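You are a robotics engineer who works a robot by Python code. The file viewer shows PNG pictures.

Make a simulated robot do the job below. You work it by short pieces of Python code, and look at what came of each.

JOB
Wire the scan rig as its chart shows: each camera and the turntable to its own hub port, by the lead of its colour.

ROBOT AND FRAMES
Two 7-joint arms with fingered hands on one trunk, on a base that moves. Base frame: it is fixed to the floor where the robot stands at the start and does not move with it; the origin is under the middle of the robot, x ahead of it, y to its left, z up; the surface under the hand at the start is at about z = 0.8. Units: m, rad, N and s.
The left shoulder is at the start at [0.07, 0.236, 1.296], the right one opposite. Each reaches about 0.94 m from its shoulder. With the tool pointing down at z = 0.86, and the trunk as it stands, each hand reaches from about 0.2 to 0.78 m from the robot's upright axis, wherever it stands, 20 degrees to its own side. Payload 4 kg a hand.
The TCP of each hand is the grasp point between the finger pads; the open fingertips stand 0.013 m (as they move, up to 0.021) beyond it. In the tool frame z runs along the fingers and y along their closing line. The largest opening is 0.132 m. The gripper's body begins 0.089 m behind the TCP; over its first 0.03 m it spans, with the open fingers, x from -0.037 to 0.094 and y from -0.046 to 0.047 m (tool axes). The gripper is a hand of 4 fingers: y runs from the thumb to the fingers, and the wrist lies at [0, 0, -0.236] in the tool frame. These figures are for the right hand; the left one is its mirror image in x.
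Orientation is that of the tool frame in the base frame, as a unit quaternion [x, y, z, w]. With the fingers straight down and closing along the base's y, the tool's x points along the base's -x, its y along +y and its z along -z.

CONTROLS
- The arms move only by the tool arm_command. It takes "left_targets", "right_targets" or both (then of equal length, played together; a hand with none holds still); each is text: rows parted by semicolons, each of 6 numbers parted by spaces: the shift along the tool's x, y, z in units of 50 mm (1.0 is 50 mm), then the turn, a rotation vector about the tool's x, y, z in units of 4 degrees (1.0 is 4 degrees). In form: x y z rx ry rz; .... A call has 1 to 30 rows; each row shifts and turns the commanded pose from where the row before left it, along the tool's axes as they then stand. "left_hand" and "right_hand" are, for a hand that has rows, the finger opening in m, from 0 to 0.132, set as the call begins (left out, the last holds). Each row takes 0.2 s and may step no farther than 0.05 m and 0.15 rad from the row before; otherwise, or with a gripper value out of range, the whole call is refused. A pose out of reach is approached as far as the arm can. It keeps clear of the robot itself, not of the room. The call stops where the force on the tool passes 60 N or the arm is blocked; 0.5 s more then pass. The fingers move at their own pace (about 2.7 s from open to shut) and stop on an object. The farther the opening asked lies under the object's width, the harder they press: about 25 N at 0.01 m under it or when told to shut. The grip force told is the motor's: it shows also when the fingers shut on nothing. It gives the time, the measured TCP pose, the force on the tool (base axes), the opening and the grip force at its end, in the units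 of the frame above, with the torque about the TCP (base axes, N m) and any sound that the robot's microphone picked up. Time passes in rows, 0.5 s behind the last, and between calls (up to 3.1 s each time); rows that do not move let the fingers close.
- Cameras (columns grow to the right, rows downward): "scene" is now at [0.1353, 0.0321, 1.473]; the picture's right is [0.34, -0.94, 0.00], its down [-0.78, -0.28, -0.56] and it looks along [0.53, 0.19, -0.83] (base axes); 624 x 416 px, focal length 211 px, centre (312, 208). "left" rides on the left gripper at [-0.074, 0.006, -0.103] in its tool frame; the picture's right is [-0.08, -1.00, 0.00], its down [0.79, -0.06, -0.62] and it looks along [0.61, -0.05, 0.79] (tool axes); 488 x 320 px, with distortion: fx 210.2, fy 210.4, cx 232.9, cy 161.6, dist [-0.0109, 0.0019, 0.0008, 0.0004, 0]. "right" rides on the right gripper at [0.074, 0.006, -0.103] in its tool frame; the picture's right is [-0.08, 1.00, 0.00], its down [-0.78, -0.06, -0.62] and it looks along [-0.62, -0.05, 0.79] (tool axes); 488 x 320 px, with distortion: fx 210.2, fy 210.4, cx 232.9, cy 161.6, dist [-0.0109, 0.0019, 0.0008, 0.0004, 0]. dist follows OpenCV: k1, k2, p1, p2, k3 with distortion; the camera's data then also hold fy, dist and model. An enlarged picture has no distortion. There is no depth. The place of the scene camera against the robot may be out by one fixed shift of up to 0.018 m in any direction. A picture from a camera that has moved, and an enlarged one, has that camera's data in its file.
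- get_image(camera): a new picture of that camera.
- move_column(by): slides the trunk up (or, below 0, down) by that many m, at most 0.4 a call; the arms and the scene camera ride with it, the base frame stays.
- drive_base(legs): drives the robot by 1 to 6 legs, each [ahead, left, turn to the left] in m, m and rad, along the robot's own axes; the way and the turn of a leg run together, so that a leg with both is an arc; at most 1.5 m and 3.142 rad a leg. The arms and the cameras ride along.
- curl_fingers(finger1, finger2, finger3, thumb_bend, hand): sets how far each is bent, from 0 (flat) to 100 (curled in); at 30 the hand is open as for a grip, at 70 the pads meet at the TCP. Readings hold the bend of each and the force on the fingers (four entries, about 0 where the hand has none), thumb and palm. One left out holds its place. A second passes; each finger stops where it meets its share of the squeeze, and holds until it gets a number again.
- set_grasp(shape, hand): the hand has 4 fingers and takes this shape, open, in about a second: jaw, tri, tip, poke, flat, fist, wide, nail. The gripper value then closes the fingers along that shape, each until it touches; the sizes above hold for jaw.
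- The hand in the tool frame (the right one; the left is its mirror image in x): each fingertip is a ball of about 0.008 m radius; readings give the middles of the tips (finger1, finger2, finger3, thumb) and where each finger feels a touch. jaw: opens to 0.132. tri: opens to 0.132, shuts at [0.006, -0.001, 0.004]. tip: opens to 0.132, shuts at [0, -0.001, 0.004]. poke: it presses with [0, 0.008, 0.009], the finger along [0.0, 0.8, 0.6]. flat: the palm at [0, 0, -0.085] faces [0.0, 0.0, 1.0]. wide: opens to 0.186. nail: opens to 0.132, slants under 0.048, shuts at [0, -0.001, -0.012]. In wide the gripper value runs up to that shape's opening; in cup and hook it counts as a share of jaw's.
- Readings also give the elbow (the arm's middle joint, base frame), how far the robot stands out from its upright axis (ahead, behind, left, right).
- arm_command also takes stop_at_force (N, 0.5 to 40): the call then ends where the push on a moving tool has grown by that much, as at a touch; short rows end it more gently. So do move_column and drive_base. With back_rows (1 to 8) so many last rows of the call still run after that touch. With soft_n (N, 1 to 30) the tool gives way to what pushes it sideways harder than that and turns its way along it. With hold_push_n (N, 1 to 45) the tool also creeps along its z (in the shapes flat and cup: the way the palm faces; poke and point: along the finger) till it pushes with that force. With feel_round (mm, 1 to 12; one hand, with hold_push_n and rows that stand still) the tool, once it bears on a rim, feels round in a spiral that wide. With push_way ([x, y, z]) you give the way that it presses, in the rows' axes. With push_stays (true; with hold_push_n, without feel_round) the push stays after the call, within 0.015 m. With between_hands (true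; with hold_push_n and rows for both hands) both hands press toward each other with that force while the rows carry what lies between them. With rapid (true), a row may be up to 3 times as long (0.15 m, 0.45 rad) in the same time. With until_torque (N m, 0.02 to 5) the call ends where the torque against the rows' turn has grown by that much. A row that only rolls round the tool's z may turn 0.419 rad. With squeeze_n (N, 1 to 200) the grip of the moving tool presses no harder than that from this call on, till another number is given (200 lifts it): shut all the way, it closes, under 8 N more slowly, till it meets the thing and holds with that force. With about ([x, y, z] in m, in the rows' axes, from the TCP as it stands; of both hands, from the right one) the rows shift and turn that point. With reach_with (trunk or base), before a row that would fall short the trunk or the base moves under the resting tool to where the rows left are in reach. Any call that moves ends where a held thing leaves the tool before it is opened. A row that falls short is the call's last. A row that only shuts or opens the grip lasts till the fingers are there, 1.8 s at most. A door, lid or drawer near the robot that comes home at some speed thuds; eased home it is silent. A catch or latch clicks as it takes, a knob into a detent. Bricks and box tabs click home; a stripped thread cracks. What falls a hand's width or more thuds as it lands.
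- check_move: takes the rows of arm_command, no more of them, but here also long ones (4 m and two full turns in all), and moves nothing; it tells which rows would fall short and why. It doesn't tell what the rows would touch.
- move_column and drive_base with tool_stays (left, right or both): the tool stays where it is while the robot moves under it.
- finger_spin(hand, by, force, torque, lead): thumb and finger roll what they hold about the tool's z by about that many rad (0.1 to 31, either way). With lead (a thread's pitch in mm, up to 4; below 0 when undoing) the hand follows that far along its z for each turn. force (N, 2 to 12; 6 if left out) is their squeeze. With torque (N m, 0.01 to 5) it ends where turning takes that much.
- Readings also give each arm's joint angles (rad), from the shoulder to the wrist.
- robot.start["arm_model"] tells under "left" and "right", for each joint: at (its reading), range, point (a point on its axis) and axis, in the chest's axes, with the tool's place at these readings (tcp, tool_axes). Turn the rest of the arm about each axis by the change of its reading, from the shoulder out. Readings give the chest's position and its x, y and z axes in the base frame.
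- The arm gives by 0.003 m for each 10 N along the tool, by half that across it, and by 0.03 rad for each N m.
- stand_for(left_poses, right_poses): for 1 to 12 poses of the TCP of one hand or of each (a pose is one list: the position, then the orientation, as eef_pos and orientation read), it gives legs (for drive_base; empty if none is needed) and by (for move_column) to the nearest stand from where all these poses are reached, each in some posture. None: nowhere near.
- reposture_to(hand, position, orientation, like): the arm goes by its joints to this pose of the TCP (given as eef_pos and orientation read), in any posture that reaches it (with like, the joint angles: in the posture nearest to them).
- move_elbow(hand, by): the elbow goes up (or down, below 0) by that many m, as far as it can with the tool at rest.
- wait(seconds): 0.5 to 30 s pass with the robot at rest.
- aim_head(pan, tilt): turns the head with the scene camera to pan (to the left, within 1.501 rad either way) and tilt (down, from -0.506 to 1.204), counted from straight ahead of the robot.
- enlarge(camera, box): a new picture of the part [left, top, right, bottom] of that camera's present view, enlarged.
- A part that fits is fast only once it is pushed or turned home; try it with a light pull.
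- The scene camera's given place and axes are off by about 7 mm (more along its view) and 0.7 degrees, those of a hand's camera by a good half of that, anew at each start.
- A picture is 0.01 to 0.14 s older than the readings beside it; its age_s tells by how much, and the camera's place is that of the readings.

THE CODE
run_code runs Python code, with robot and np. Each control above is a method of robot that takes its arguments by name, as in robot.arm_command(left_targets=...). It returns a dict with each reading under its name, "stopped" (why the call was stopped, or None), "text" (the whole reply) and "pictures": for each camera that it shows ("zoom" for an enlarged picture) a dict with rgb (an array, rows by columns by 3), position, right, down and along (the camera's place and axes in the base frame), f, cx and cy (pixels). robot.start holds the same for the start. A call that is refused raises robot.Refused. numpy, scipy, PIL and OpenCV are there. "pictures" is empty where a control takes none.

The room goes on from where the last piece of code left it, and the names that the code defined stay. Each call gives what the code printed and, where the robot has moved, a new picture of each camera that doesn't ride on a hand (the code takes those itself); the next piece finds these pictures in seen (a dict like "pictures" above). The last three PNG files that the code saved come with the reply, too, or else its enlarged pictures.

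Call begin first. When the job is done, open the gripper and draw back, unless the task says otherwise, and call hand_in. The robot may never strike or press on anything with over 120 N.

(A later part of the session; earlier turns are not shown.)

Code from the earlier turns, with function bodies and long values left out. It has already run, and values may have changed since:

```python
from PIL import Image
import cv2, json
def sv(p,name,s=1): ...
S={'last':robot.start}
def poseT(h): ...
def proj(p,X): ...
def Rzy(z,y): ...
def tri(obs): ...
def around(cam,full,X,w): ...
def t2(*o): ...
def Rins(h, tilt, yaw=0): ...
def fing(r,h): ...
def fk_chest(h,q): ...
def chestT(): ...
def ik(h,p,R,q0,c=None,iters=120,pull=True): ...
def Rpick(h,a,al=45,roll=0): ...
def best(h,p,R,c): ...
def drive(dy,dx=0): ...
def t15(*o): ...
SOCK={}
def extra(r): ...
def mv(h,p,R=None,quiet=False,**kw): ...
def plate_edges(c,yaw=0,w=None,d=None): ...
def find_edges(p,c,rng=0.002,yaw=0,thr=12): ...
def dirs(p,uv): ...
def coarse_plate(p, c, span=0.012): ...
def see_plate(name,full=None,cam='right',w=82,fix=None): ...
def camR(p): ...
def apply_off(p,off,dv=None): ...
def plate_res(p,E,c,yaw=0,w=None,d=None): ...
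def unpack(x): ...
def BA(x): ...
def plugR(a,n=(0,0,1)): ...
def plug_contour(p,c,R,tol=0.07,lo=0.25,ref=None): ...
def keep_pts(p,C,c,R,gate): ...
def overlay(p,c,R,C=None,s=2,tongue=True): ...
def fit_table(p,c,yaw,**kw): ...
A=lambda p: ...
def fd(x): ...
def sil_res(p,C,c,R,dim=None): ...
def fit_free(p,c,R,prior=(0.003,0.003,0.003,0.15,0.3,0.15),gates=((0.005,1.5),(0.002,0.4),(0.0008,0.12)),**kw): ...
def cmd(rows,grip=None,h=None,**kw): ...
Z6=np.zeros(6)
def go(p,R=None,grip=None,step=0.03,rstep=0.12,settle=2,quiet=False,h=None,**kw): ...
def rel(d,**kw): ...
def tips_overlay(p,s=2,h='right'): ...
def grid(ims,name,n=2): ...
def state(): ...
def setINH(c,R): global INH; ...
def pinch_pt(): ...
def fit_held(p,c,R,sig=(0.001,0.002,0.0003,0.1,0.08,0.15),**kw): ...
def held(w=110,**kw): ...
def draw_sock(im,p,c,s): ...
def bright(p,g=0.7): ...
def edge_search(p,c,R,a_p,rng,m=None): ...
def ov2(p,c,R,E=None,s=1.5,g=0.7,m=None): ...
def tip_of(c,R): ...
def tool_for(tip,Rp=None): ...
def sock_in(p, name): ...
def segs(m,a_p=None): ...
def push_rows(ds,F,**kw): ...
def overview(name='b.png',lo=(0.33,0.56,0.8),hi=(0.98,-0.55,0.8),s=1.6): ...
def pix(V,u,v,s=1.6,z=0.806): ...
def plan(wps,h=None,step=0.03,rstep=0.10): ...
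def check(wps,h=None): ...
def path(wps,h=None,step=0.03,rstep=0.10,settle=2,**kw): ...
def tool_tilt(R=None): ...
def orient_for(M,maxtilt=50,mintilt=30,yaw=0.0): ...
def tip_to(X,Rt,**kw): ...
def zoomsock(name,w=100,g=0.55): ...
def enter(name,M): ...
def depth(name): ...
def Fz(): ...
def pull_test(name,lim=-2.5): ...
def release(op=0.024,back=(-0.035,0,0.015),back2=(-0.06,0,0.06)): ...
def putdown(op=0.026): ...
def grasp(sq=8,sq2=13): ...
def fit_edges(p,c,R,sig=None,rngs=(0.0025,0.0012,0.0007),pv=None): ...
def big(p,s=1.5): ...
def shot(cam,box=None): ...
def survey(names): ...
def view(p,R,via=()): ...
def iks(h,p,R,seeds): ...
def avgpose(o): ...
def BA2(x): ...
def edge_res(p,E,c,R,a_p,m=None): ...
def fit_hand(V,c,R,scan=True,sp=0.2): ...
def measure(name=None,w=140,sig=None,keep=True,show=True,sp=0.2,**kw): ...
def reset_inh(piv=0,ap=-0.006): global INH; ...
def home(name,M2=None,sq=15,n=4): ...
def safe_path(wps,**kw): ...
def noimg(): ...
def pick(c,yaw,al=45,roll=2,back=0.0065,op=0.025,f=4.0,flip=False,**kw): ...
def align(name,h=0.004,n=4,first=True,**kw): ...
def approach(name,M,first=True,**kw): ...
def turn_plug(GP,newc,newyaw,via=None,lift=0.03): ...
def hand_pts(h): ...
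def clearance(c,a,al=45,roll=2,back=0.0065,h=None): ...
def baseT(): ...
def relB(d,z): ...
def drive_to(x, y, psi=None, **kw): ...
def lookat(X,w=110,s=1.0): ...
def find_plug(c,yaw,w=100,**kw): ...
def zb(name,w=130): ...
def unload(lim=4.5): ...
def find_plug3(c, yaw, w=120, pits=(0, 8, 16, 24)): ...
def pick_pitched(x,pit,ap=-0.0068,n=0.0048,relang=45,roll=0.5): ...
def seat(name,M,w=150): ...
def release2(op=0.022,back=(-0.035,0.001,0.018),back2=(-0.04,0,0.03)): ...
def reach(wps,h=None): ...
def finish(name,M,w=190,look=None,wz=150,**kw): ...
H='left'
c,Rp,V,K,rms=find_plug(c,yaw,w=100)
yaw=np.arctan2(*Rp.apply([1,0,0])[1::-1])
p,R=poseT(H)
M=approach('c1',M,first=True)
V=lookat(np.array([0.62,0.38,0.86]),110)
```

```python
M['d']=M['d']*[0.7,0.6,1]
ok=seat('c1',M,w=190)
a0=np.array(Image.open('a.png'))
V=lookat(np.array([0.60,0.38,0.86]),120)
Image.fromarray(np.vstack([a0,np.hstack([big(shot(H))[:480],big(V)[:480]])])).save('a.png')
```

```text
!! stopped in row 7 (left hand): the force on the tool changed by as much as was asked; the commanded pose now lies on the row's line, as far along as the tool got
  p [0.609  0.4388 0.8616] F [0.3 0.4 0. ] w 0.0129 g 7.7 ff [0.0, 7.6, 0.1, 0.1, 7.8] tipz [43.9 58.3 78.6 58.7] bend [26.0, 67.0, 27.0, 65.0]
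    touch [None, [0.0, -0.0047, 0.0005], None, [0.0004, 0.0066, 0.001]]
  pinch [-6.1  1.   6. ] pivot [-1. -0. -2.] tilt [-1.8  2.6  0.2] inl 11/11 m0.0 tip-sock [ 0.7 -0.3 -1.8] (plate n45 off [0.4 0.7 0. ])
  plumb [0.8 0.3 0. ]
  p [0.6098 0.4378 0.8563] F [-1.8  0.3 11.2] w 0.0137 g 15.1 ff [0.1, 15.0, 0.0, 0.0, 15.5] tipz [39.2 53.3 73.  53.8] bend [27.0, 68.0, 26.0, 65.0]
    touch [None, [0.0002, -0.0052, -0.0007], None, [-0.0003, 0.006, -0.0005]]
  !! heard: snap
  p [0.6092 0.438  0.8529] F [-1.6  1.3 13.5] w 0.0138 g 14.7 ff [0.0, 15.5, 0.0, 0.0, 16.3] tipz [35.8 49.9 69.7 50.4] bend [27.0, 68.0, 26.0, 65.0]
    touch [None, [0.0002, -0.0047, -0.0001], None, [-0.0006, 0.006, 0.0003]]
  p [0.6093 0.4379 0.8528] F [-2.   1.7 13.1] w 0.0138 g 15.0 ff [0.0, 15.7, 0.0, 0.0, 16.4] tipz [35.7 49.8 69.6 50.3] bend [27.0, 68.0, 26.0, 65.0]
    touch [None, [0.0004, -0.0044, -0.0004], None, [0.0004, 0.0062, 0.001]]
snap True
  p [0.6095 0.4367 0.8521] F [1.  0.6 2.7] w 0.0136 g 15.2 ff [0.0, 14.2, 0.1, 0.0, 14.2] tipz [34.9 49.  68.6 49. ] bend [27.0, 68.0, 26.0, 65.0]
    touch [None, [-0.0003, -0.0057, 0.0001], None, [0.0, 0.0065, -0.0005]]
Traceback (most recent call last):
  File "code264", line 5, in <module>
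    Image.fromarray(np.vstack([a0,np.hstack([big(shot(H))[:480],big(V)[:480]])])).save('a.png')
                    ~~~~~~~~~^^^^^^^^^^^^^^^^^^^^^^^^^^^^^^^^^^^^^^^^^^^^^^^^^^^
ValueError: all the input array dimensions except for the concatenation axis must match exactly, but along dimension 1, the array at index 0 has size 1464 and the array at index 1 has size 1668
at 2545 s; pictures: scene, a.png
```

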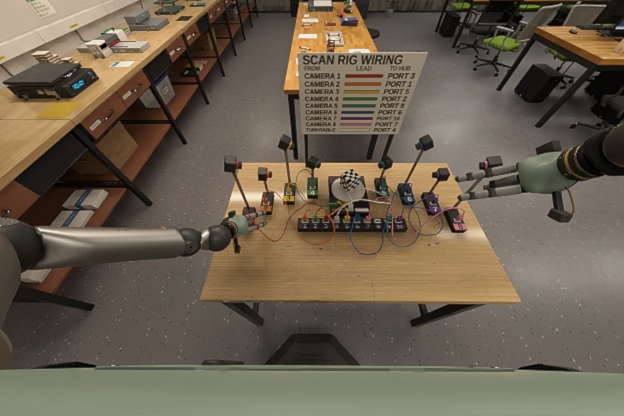

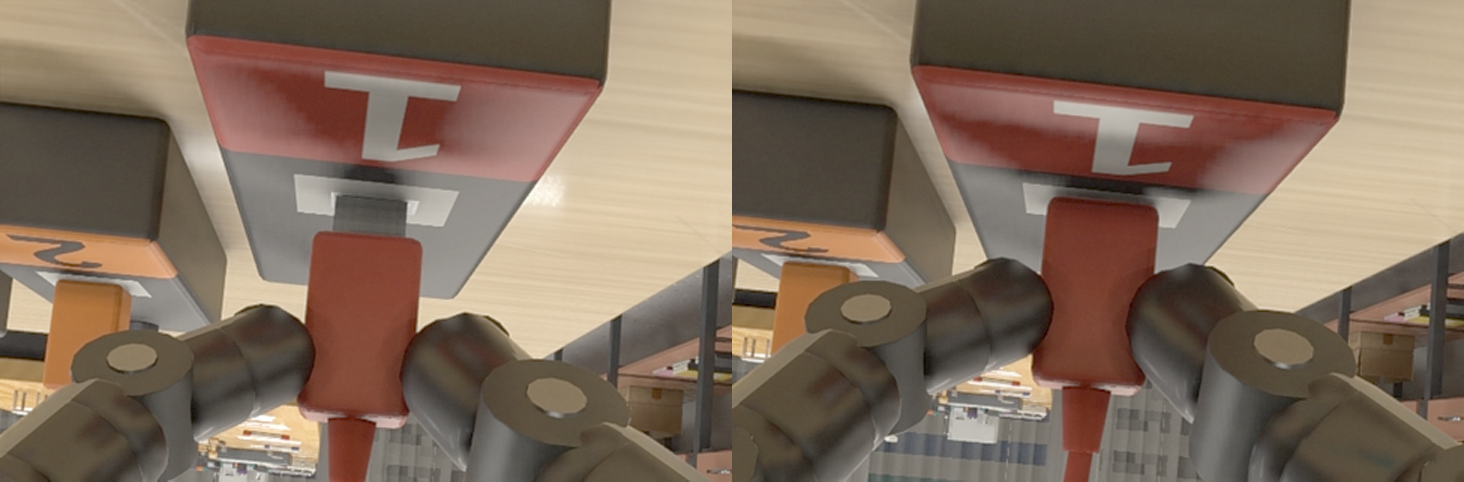

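```python
cmd([Z6]*5,grip=0.021); state()
rel([-0.032,0,0.012],step=0.005,settle=1,quiet=True,stop_at_force=3); state()
V=lookat(np.array([0.58,0.38,0.86]),120)
grid([big(shot(H)),big(V)],'a.png',2)
```

```text
p [0.6082 0.4396 0.8519] F [-0.6  0.3 -0.3] w 0.0205 g 0.0 ff [0.0, 0.0, 0.1, 0.0, 0.0] tipz [46.  48.8 77.4 47.7] bend [1.0, 64.0, 3.0, 64.0]
  p [0.5768 0.4402 0.8625] F [ 0.4  0.1 -0.5] w 0.0204 g 0.0 ff [0.1, 0.1, 0.0, 0.0, 0.1] tipz [56.6 59.4 88.  58.3] bend [1.0, 64.0, 3.0, 64.0]
at 2548 s; pictures: scene, a.png
```

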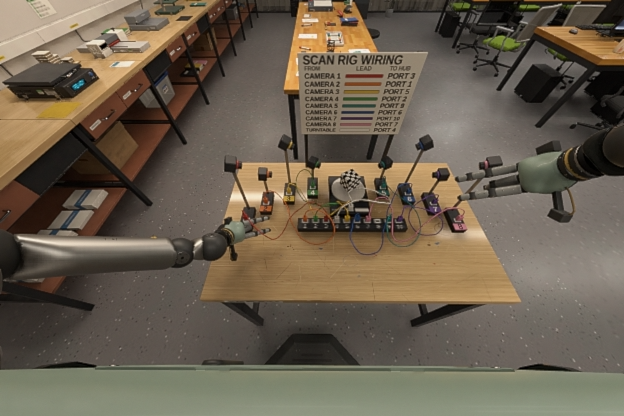

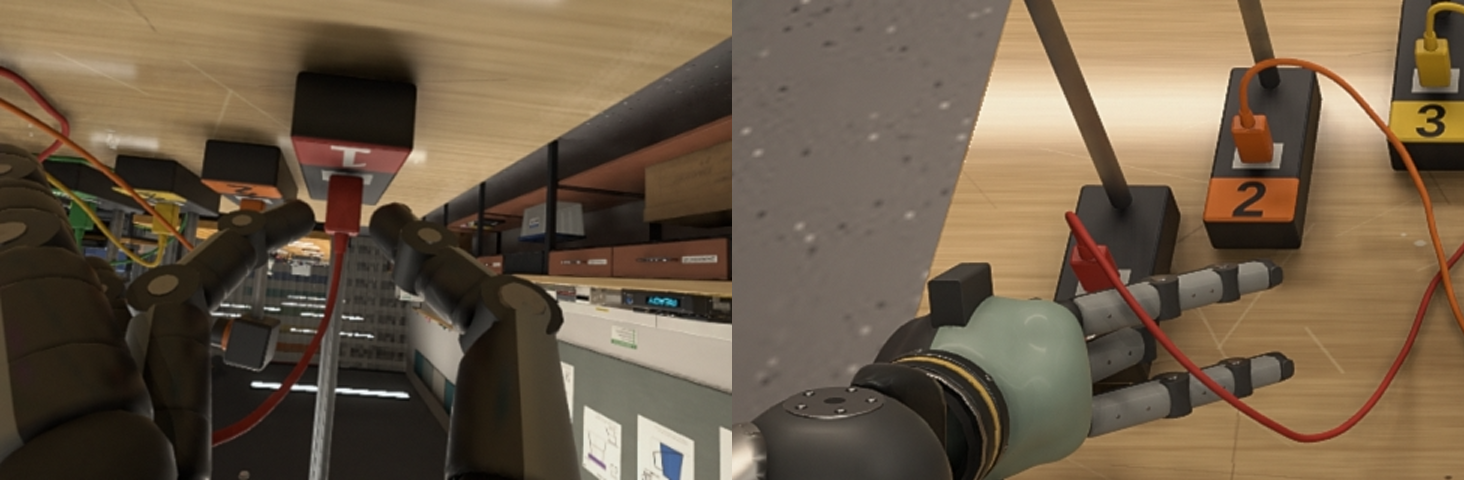

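```python
rel([-0.004,0.065,0.0],step=0.005,settle=1,quiet=True,stop_at_force=2.5); state()
V1=lookat(np.array([0.58,0.42,0.86]),120)
if not S['last']['stopped']: rel([0,0.075,0.0],step=0.005,settle=2,quiet=True,stop_at_force=2.5); state()
V2=lookat(np.array([0.58,0.42,0.86]),120)
grid([big(V1),big(V2),big(shot(H))],'a.png',2)
```

```text
p [0.5724 0.5038 0.8621] F [-0.5  0.2  0.3] w 0.0204 g 0.0 ff [0.0, 0.0, 0.1, 0.0, 0.0] tipz [56.2 59.  87.6 57.9] bend [1.0, 64.0, 3.0, 64.0]
  p [0.5723 0.5785 0.8635] F [-0.3  0.4  0.3] w 0.0204 g 0.1 ff [0.0, 0.0, 0.1, 0.0, 0.0] tipz [57.6 60.4 89.  59.3] bend [1.0, 64.0, 3.0, 64.0]
at 2555 s; pictures: scene, a.png
```

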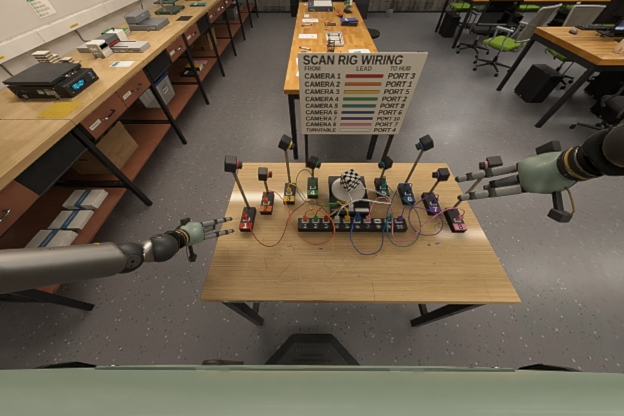

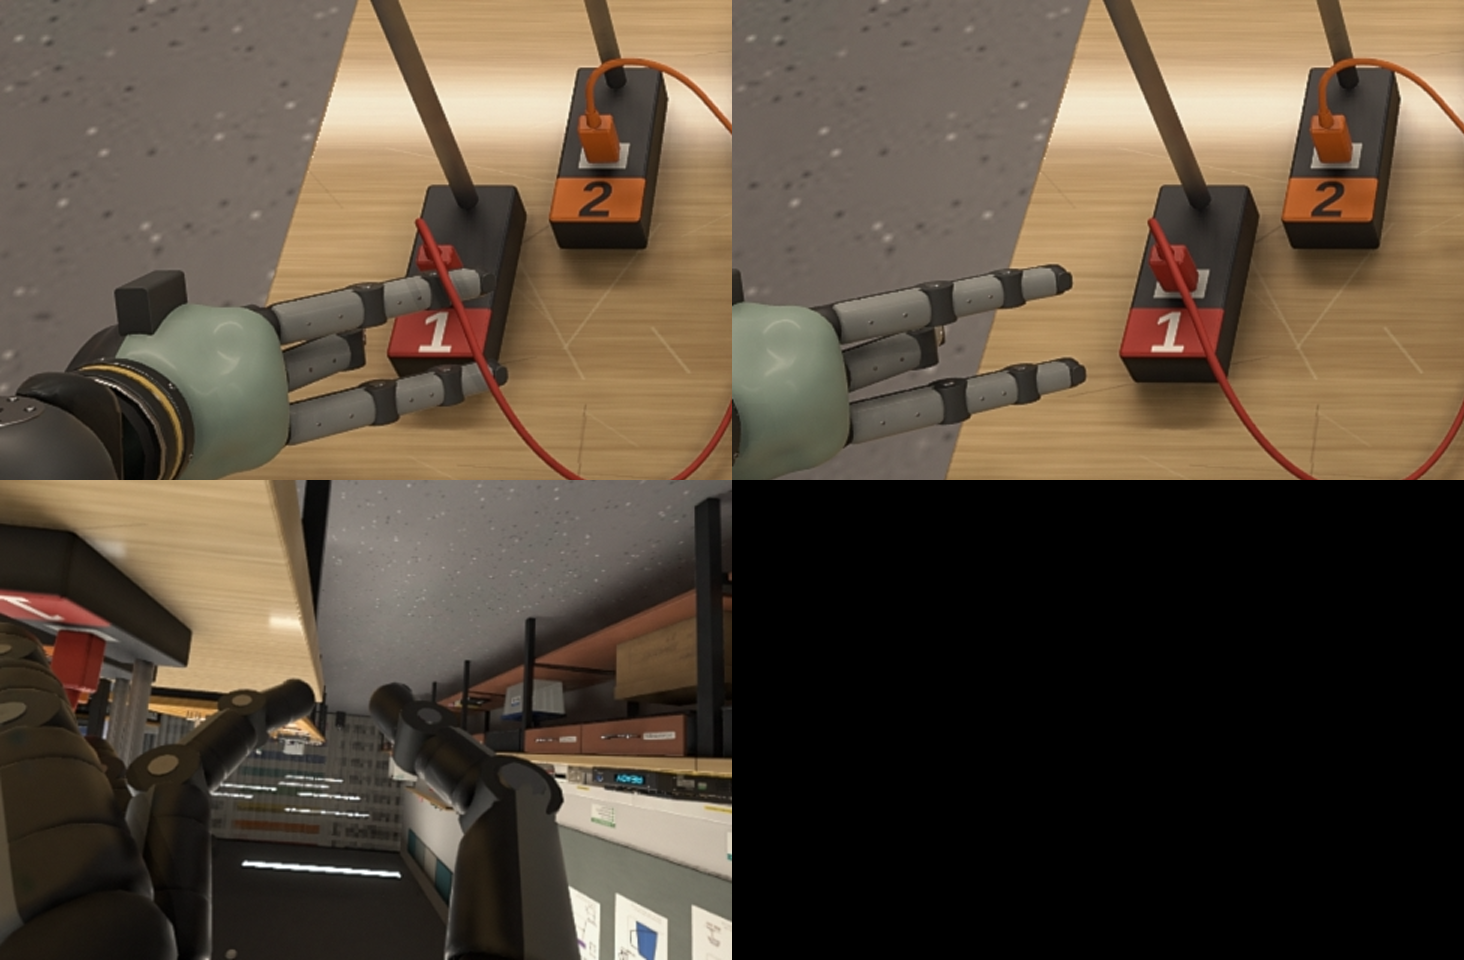

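```python
safe_path([(np.array([0.56,0.60,0.97]),Rins(H,46,0))],step=0.02,stop_at_force=4)
drive_to(-0.13,0.13,psi=0.0); state()
wps=[(np.array([0.42,0.44,0.93]),Rins(H,55,0)),(np.array([0.43,0.40,0.895]),Rins(H,62,0))]
print(reach(wps)); safe_path(wps,step=0.02,rstep=0.08,stop_at_force=4); state()
def inspect_plugs(names,wm=0.05):
    F=shot(H); out=[]
    for n in names:
        X=SOCK[n]+[0,0,0.012]; d=np.linalg.norm(X-poseT(H)[0])+0.11
        V=around(H,F,X,82); im=big(bright(V,0.7))[:480,:732]; im=np.ascontiguousarray(im[::-1,::-1]); h,w=im.shape[:2]
        im=im[h//2-150:h//2+150,w//2-180:w//2+180].copy(); cv2.putText(im,n,(5,22),cv2.FONT_HERSHEY_SIMPLEX,0.8,(255,255,0),2); out.append(im)
    return F,out
F,o=inspect_plugs(['c1','c2','c3','c4','p1','p2'])
Image.fromarray(np.vstack([np.hstack(o[:3]),np.hstack(o[3:])])).save('a.png'); Image.fromarray(np.ascontiguousarray(big(F)[::-1,::-1])).save('b.png')
```

```text
t 2560.2 left T [0.5604 0.6008 0.9686] y [ 0. -1. -0.] z [ 0.72   0.    -0.693] F [-0.4 -1.  -0.9] w 0.0204 g 0.0 stop None
   q [1.258, 1.443, -1.951, 1.962, -0.084, -0.497, 0.082] elbow [0.14 0.74 1.36]
base (array([-0.1305,  0.1284]), 0.0040000000000000036) None [0.576, 0.288, 0.647, 0.652]
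  p [0.4221 0.5552 0.9684] F [ 0.7  0.2 -0.1] w 0.0204 g 0.0 ff [0.0, 0.0, 0.1, 0.1, 0.0] tipz [159.8 164.7 190.5 164.8] bend [1.0, 64.0, 3.0, 64.0]
True
t 2570.0 left T [0.4296 0.4006 0.8962] y [-0.001 -1.    -0.005] z [ 0.883  0.001 -0.47 ] F [-0.8  0.2  0.3] w 0.0204 g 0.1 stop None
   q [0.902, 0.939, -2.084, 1.81, 0.88, -0.785, -0.361] elbow [0.11 0.62 1.23]
  p [0.4296 0.4006 0.8962] F [-0.8  0.2  0.3] w 0.0204 g 0.1 ff [0.0, 0.0, 0.0, 0.0, 0.0] tipz [ 80.4  93.6 119.6  93.8] bend [1.0, 64.0, 3.0, 64.0]
at 2570 s; pictures: scene, a.png, b.png
```

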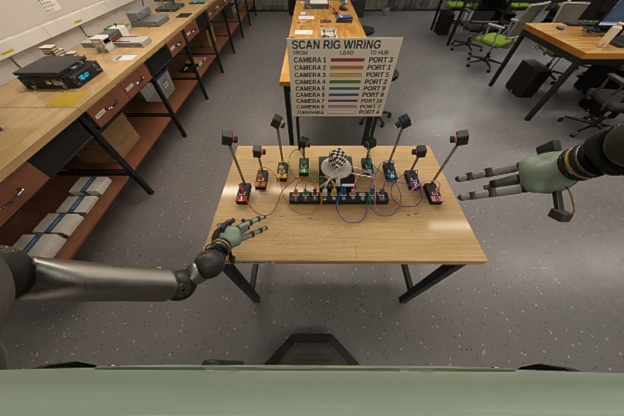

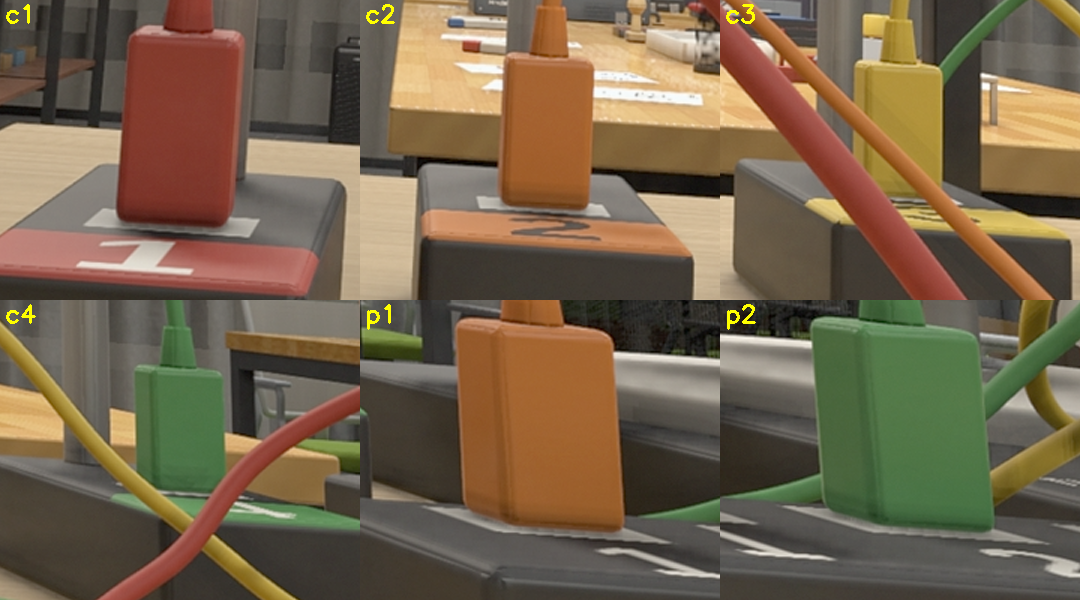

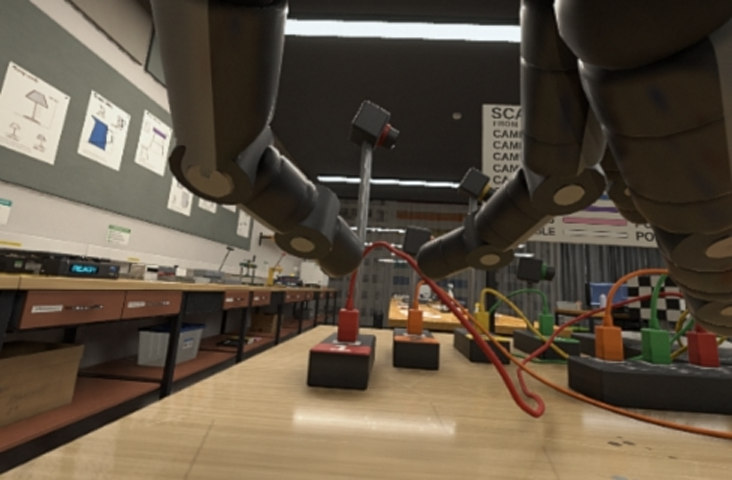

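```python
drive_to(-0.13,-0.08,psi=0.0); state()
F1,o1=inspect_plugs(['c3','c4','p1','p2','p3','p4'])
drive_to(-0.13,-0.25,psi=0.0); state()
F2,o2=inspect_plugs(['p4','p5','p6','p7','tt','c5'])
Image.fromarray(np.vstack([np.hstack(o1[:4]),np.hstack(o1[4:]+o2[:2]),np.hstack(o2[2:])])).save('a.png')
Image.fromarray(np.ascontiguousarray(np.hstack([big(F1)[::-1,::-1],big(F2)[::-1,::-1]]))).save('b.png')
```

```text
base (array([-0.1289, -0.0875]), 0.0030000000000000027) None [0.58, 0.288, 0.579, 0.654]
  p [0.4302 0.1873 0.8971] F [-0.2 -1.   0. ] w 0.0204 g 0.1 ff [0.0, 0.0, 0.0, 0.0, 0.0] tipz [ 81.3  94.5 120.4  94.7] bend [1.0, 64.0, 3.0, 64.0]
base (array([-0.1269, -0.2472]), 0.0010000000000000009) None [0.58, 0.288, 0.581, 0.652]
  p [0.4307 0.0256 0.896 ] F [ 0.4  0.7 -0.5] w 0.0204 g 0.0 ff [0.1, 0.1, 0.1, 0.0, 0.0] tipz [ 80.3  93.4 119.4  93.6] bend [1.0, 64.0, 3.0, 64.0]
at 2574 s; pictures: scene, a.png, b.png
```

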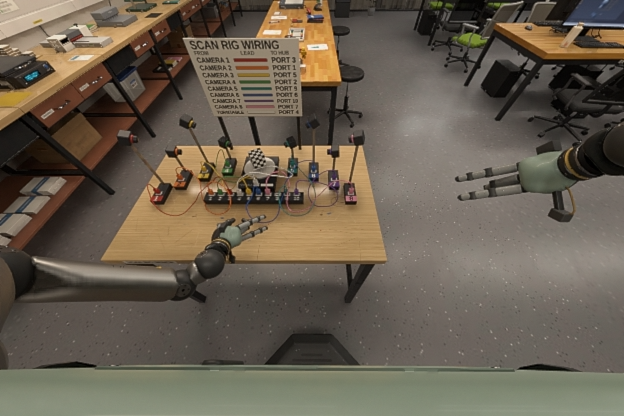

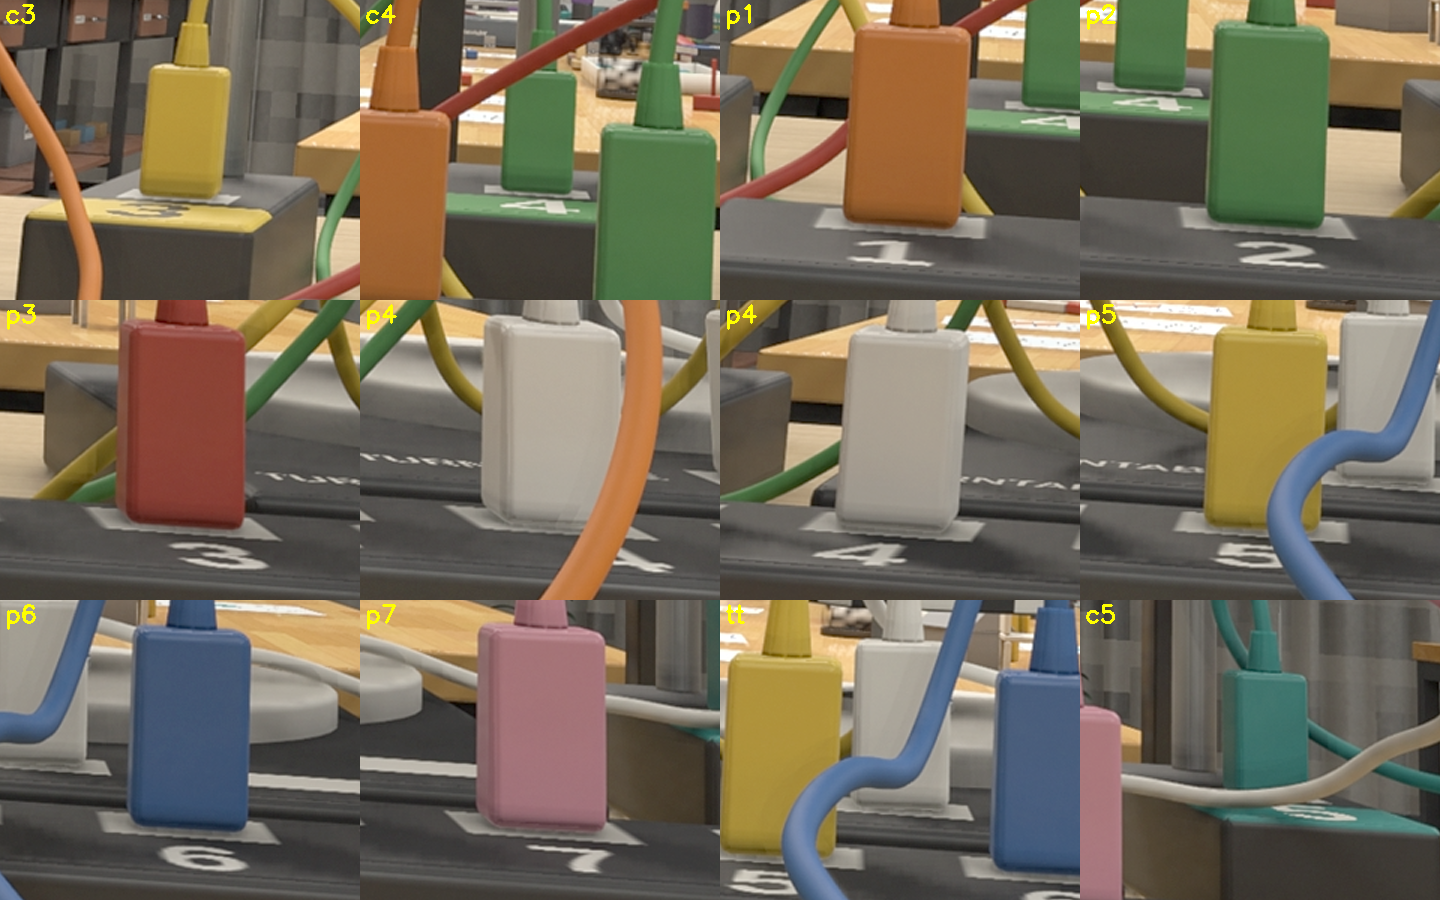

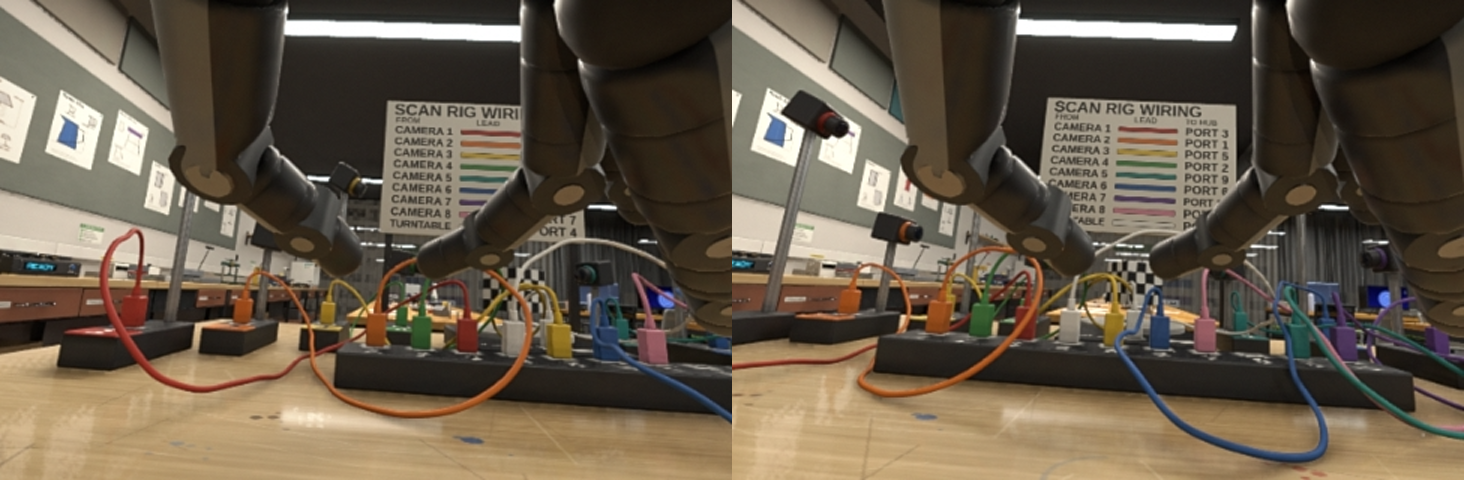

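```python
drive_to(-0.13,-0.40,psi=0.0); state()
F1,o1=inspect_plugs(['p9','p10','c5','c6','c7','tt'])
drive_to(-0.13,-0.58,psi=0.0); state()
F2,o2=inspect_plugs(['p9','p10','c5','c6','c7','c8'])
Image.fromarray(np.vstack([np.hstack(o1[:4]),np.hstack(o1[4:]+o2[:2]),np.hstack(o2[2:])])).save('a.png')
Image.fromarray(np.ascontiguousarray(np.hstack([big(F1)[::-1,::-1],big(F2)[::-1,::-1]]))).save('b.png')
```

```text
base (array([-0.1304, -0.3997]), -0.0020000000000000018) None [0.58, 0.288, 0.579, 0.654]
  p [ 0.4289 -0.1285  0.897 ] F [0.1 0.2 0.2] w 0.0204 g 0.0 ff [0.0, 0.0, 0.0, 0.0, 0.0] tipz [ 81.2  94.4 120.3  94.6] bend [1.0, 64.0, 3.0, 64.0]
base (array([-0.1288, -0.5767]), 0.0010000000000000009) None [0.58, 0.288, 0.579, 0.654]
  p [ 0.43   -0.3084  0.8976] F [-0.3  0.2  0.5] w 0.0204 g 0.0 ff [0.0, 0.1, 0.0, 0.0, 0.0] tipz [ 81.8  95.  120.9  95.2] bend [1.0, 64.0, 3.0, 64.0]
at 2578 s; pictures: scene, a.png, b.png
```

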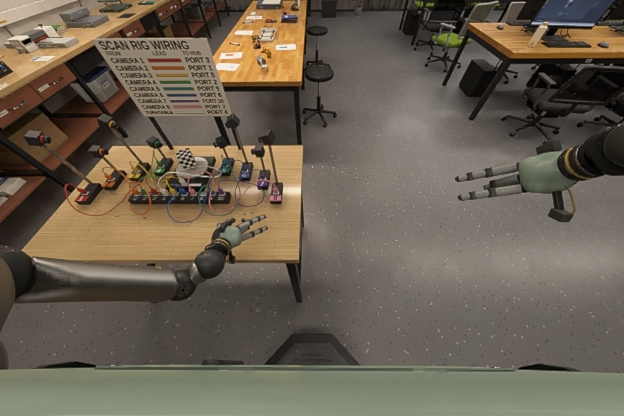

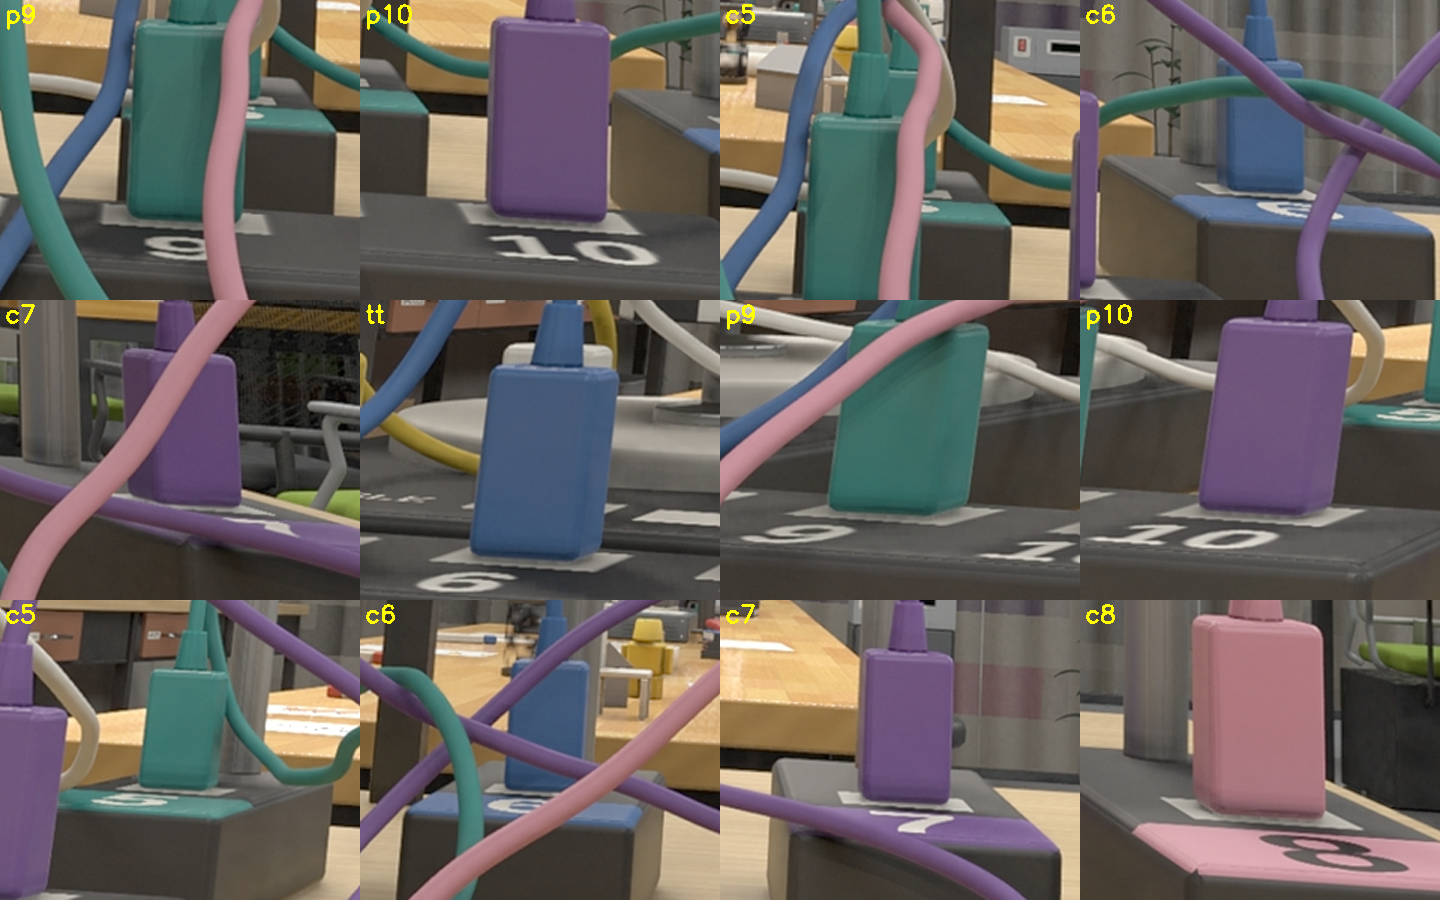

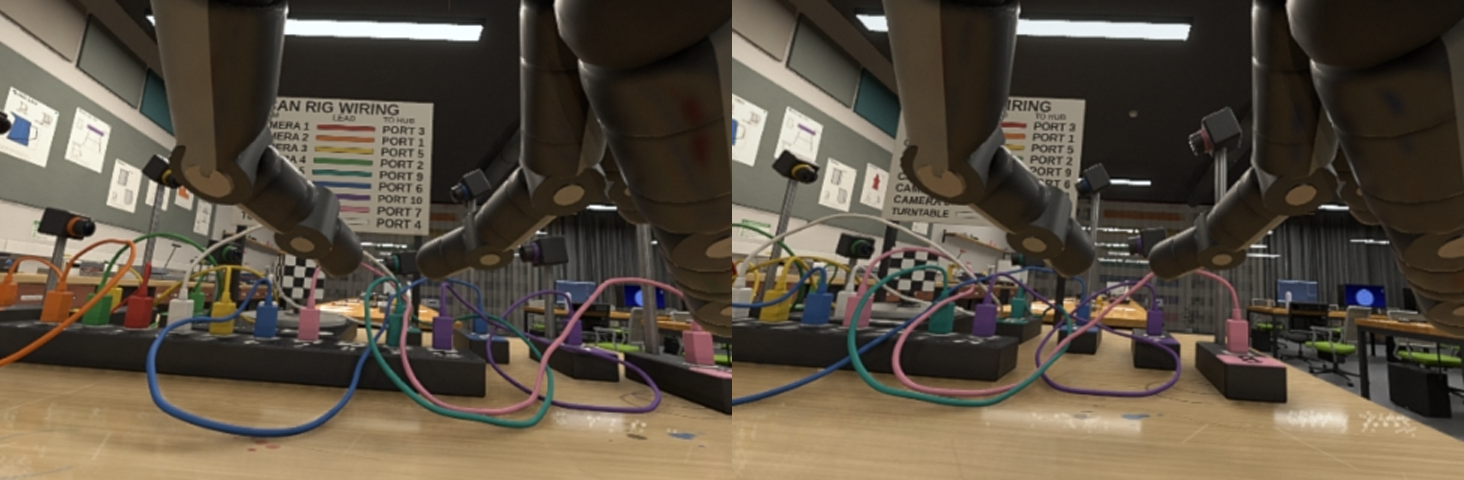

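```python
safe_path([(relB((0.52,0.36),1.03),Rins(H,45,0)),(relB((0.46,0.44),1.16),Rins(H,25,0))],step=0.025,rstep=0.08,stop_at_force=5)
cmd([Z6]*10,grip=0.09,h='left'); cmd([Z6]*10,grip=0.09,h='right')
drive_to(-0.10,0.0,psi=0.0)
r=robot.wait(seconds=5); print(r['text'][:500])
F=shot('scene'); V=around('scene',F,np.array([0.70,0.0,0.93]),300); sv(V,'a.png',1.6)
V2=around('scene',F,np.array([0.65,0.0,0.83]),140); sv(V2,'b.png',1.6)
S0=robot.start['pictures']['scene']; Image.fromarray(cv2.resize(S0['rgb'],None,fx=2,fy=2,interpolation=cv2.INTER_CUBIC)).save('c.png')
```

```text
t 2592.2 left T [ 0.329  -0.1333  1.1565] y [ 0.002 -1.     0.006] z [ 0.423 -0.005 -0.906] F [-0.1 -0.1 -0.2] w 0.0204 g 0.1 stop None
   q [1.59, 1.625, -1.377, 2.204, -1.374, -0.11, 0.574] elbow [-0.05  0.01  1.39]
base (array([-0.1024,  0.0028]), 0.0050000000000000044) None [0.51, 0.288, 0.655, 0.651]
time: 2609.0
left_eef_pos: [0.2257, 0.5287, 1.1572]
left_orientation: [0.968, 0.131, 0.213, -0.029]
left_wrist_force: [-0.6, -0.1, -0.3]
left_mean force: [0.04, 0.02, 0.1]
left_wrist_torque: [0.0, 0.01, 0.01]
left_width: 0.0882
left_gripper_force: 0.1
left_shape: tip
left_bend: [1.0, 43.0, 3.0, 44.0]
left_finger forces: [0.0, 0.0, 0.0, 0.0, 0.1, 0.0]
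left_fingertips: [[-0.0233, 0.102, -0.0123], [-0.0001, 0.0533, 0.0056], [0.023, 0.0995, -0.0086], [-0.0009, -0.0551, 0.0029]]
left_joint angles: [1
at 2609 s; pictures: scene, a.png, b.png, c.png
```

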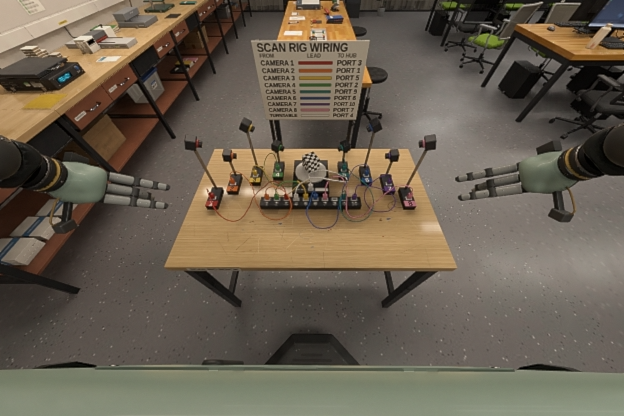

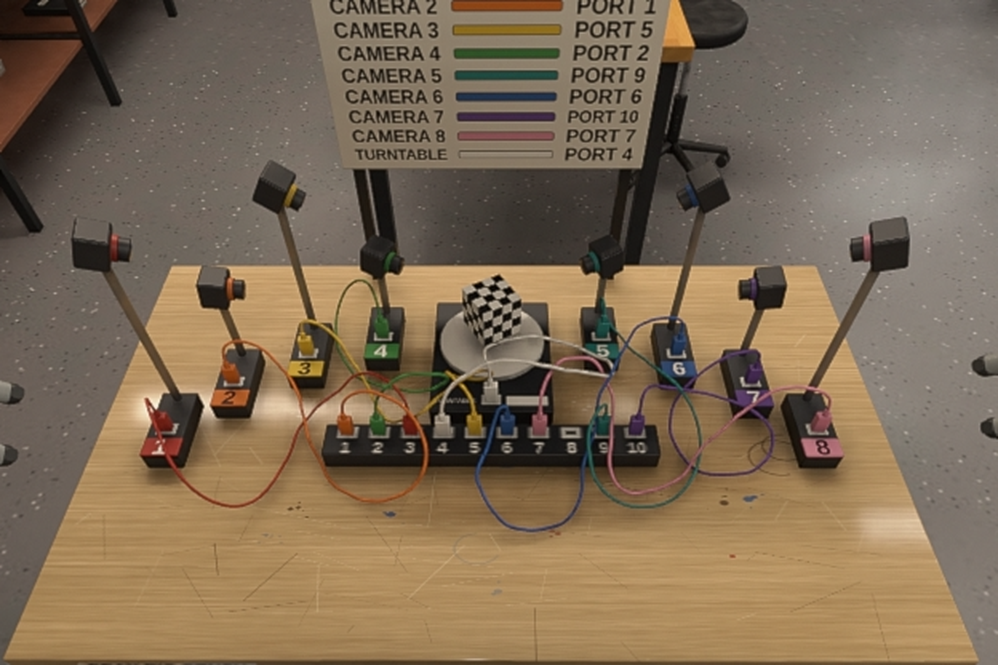

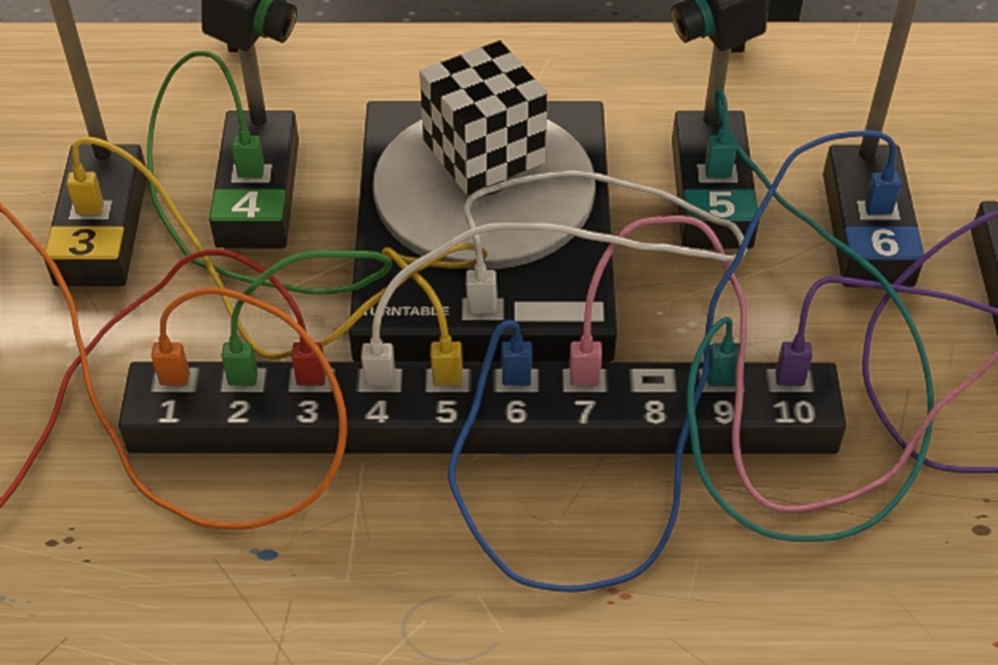

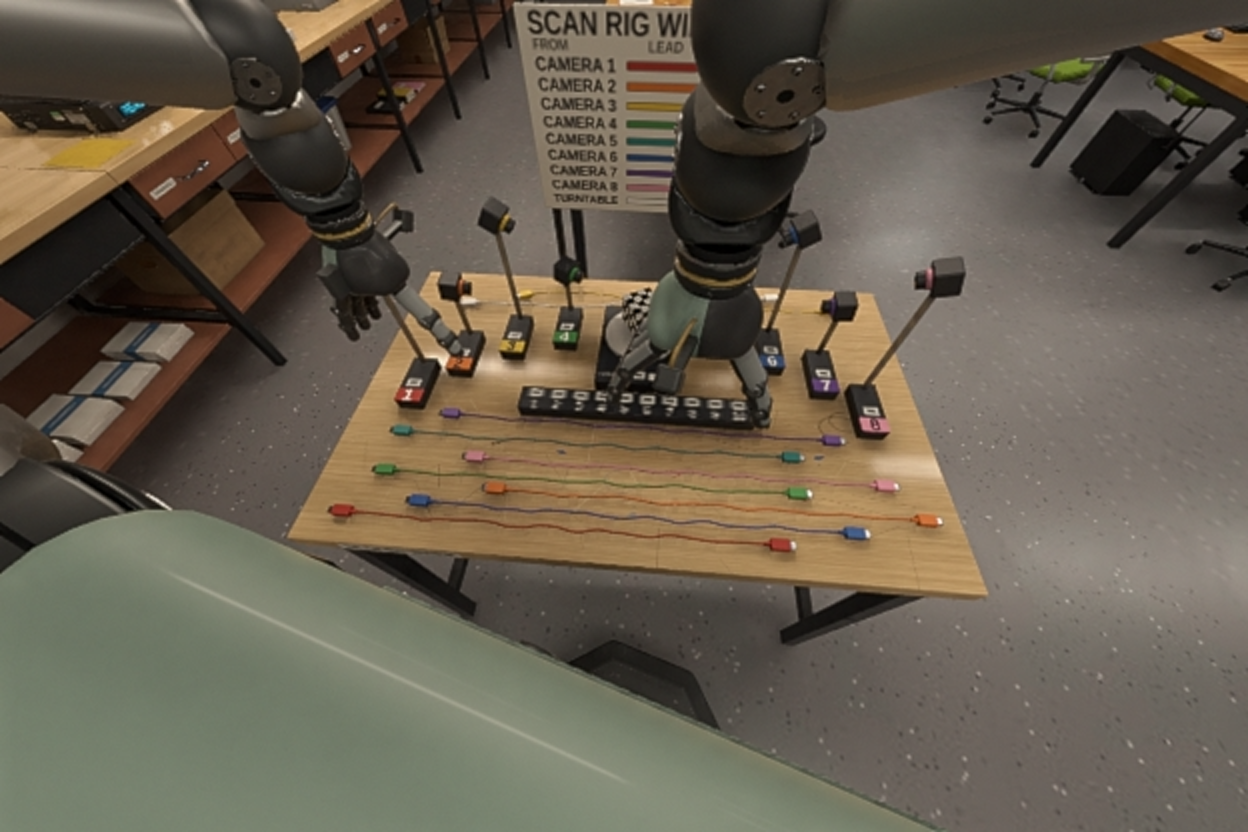

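Request:
hand_in()

```text
Handed in.
```

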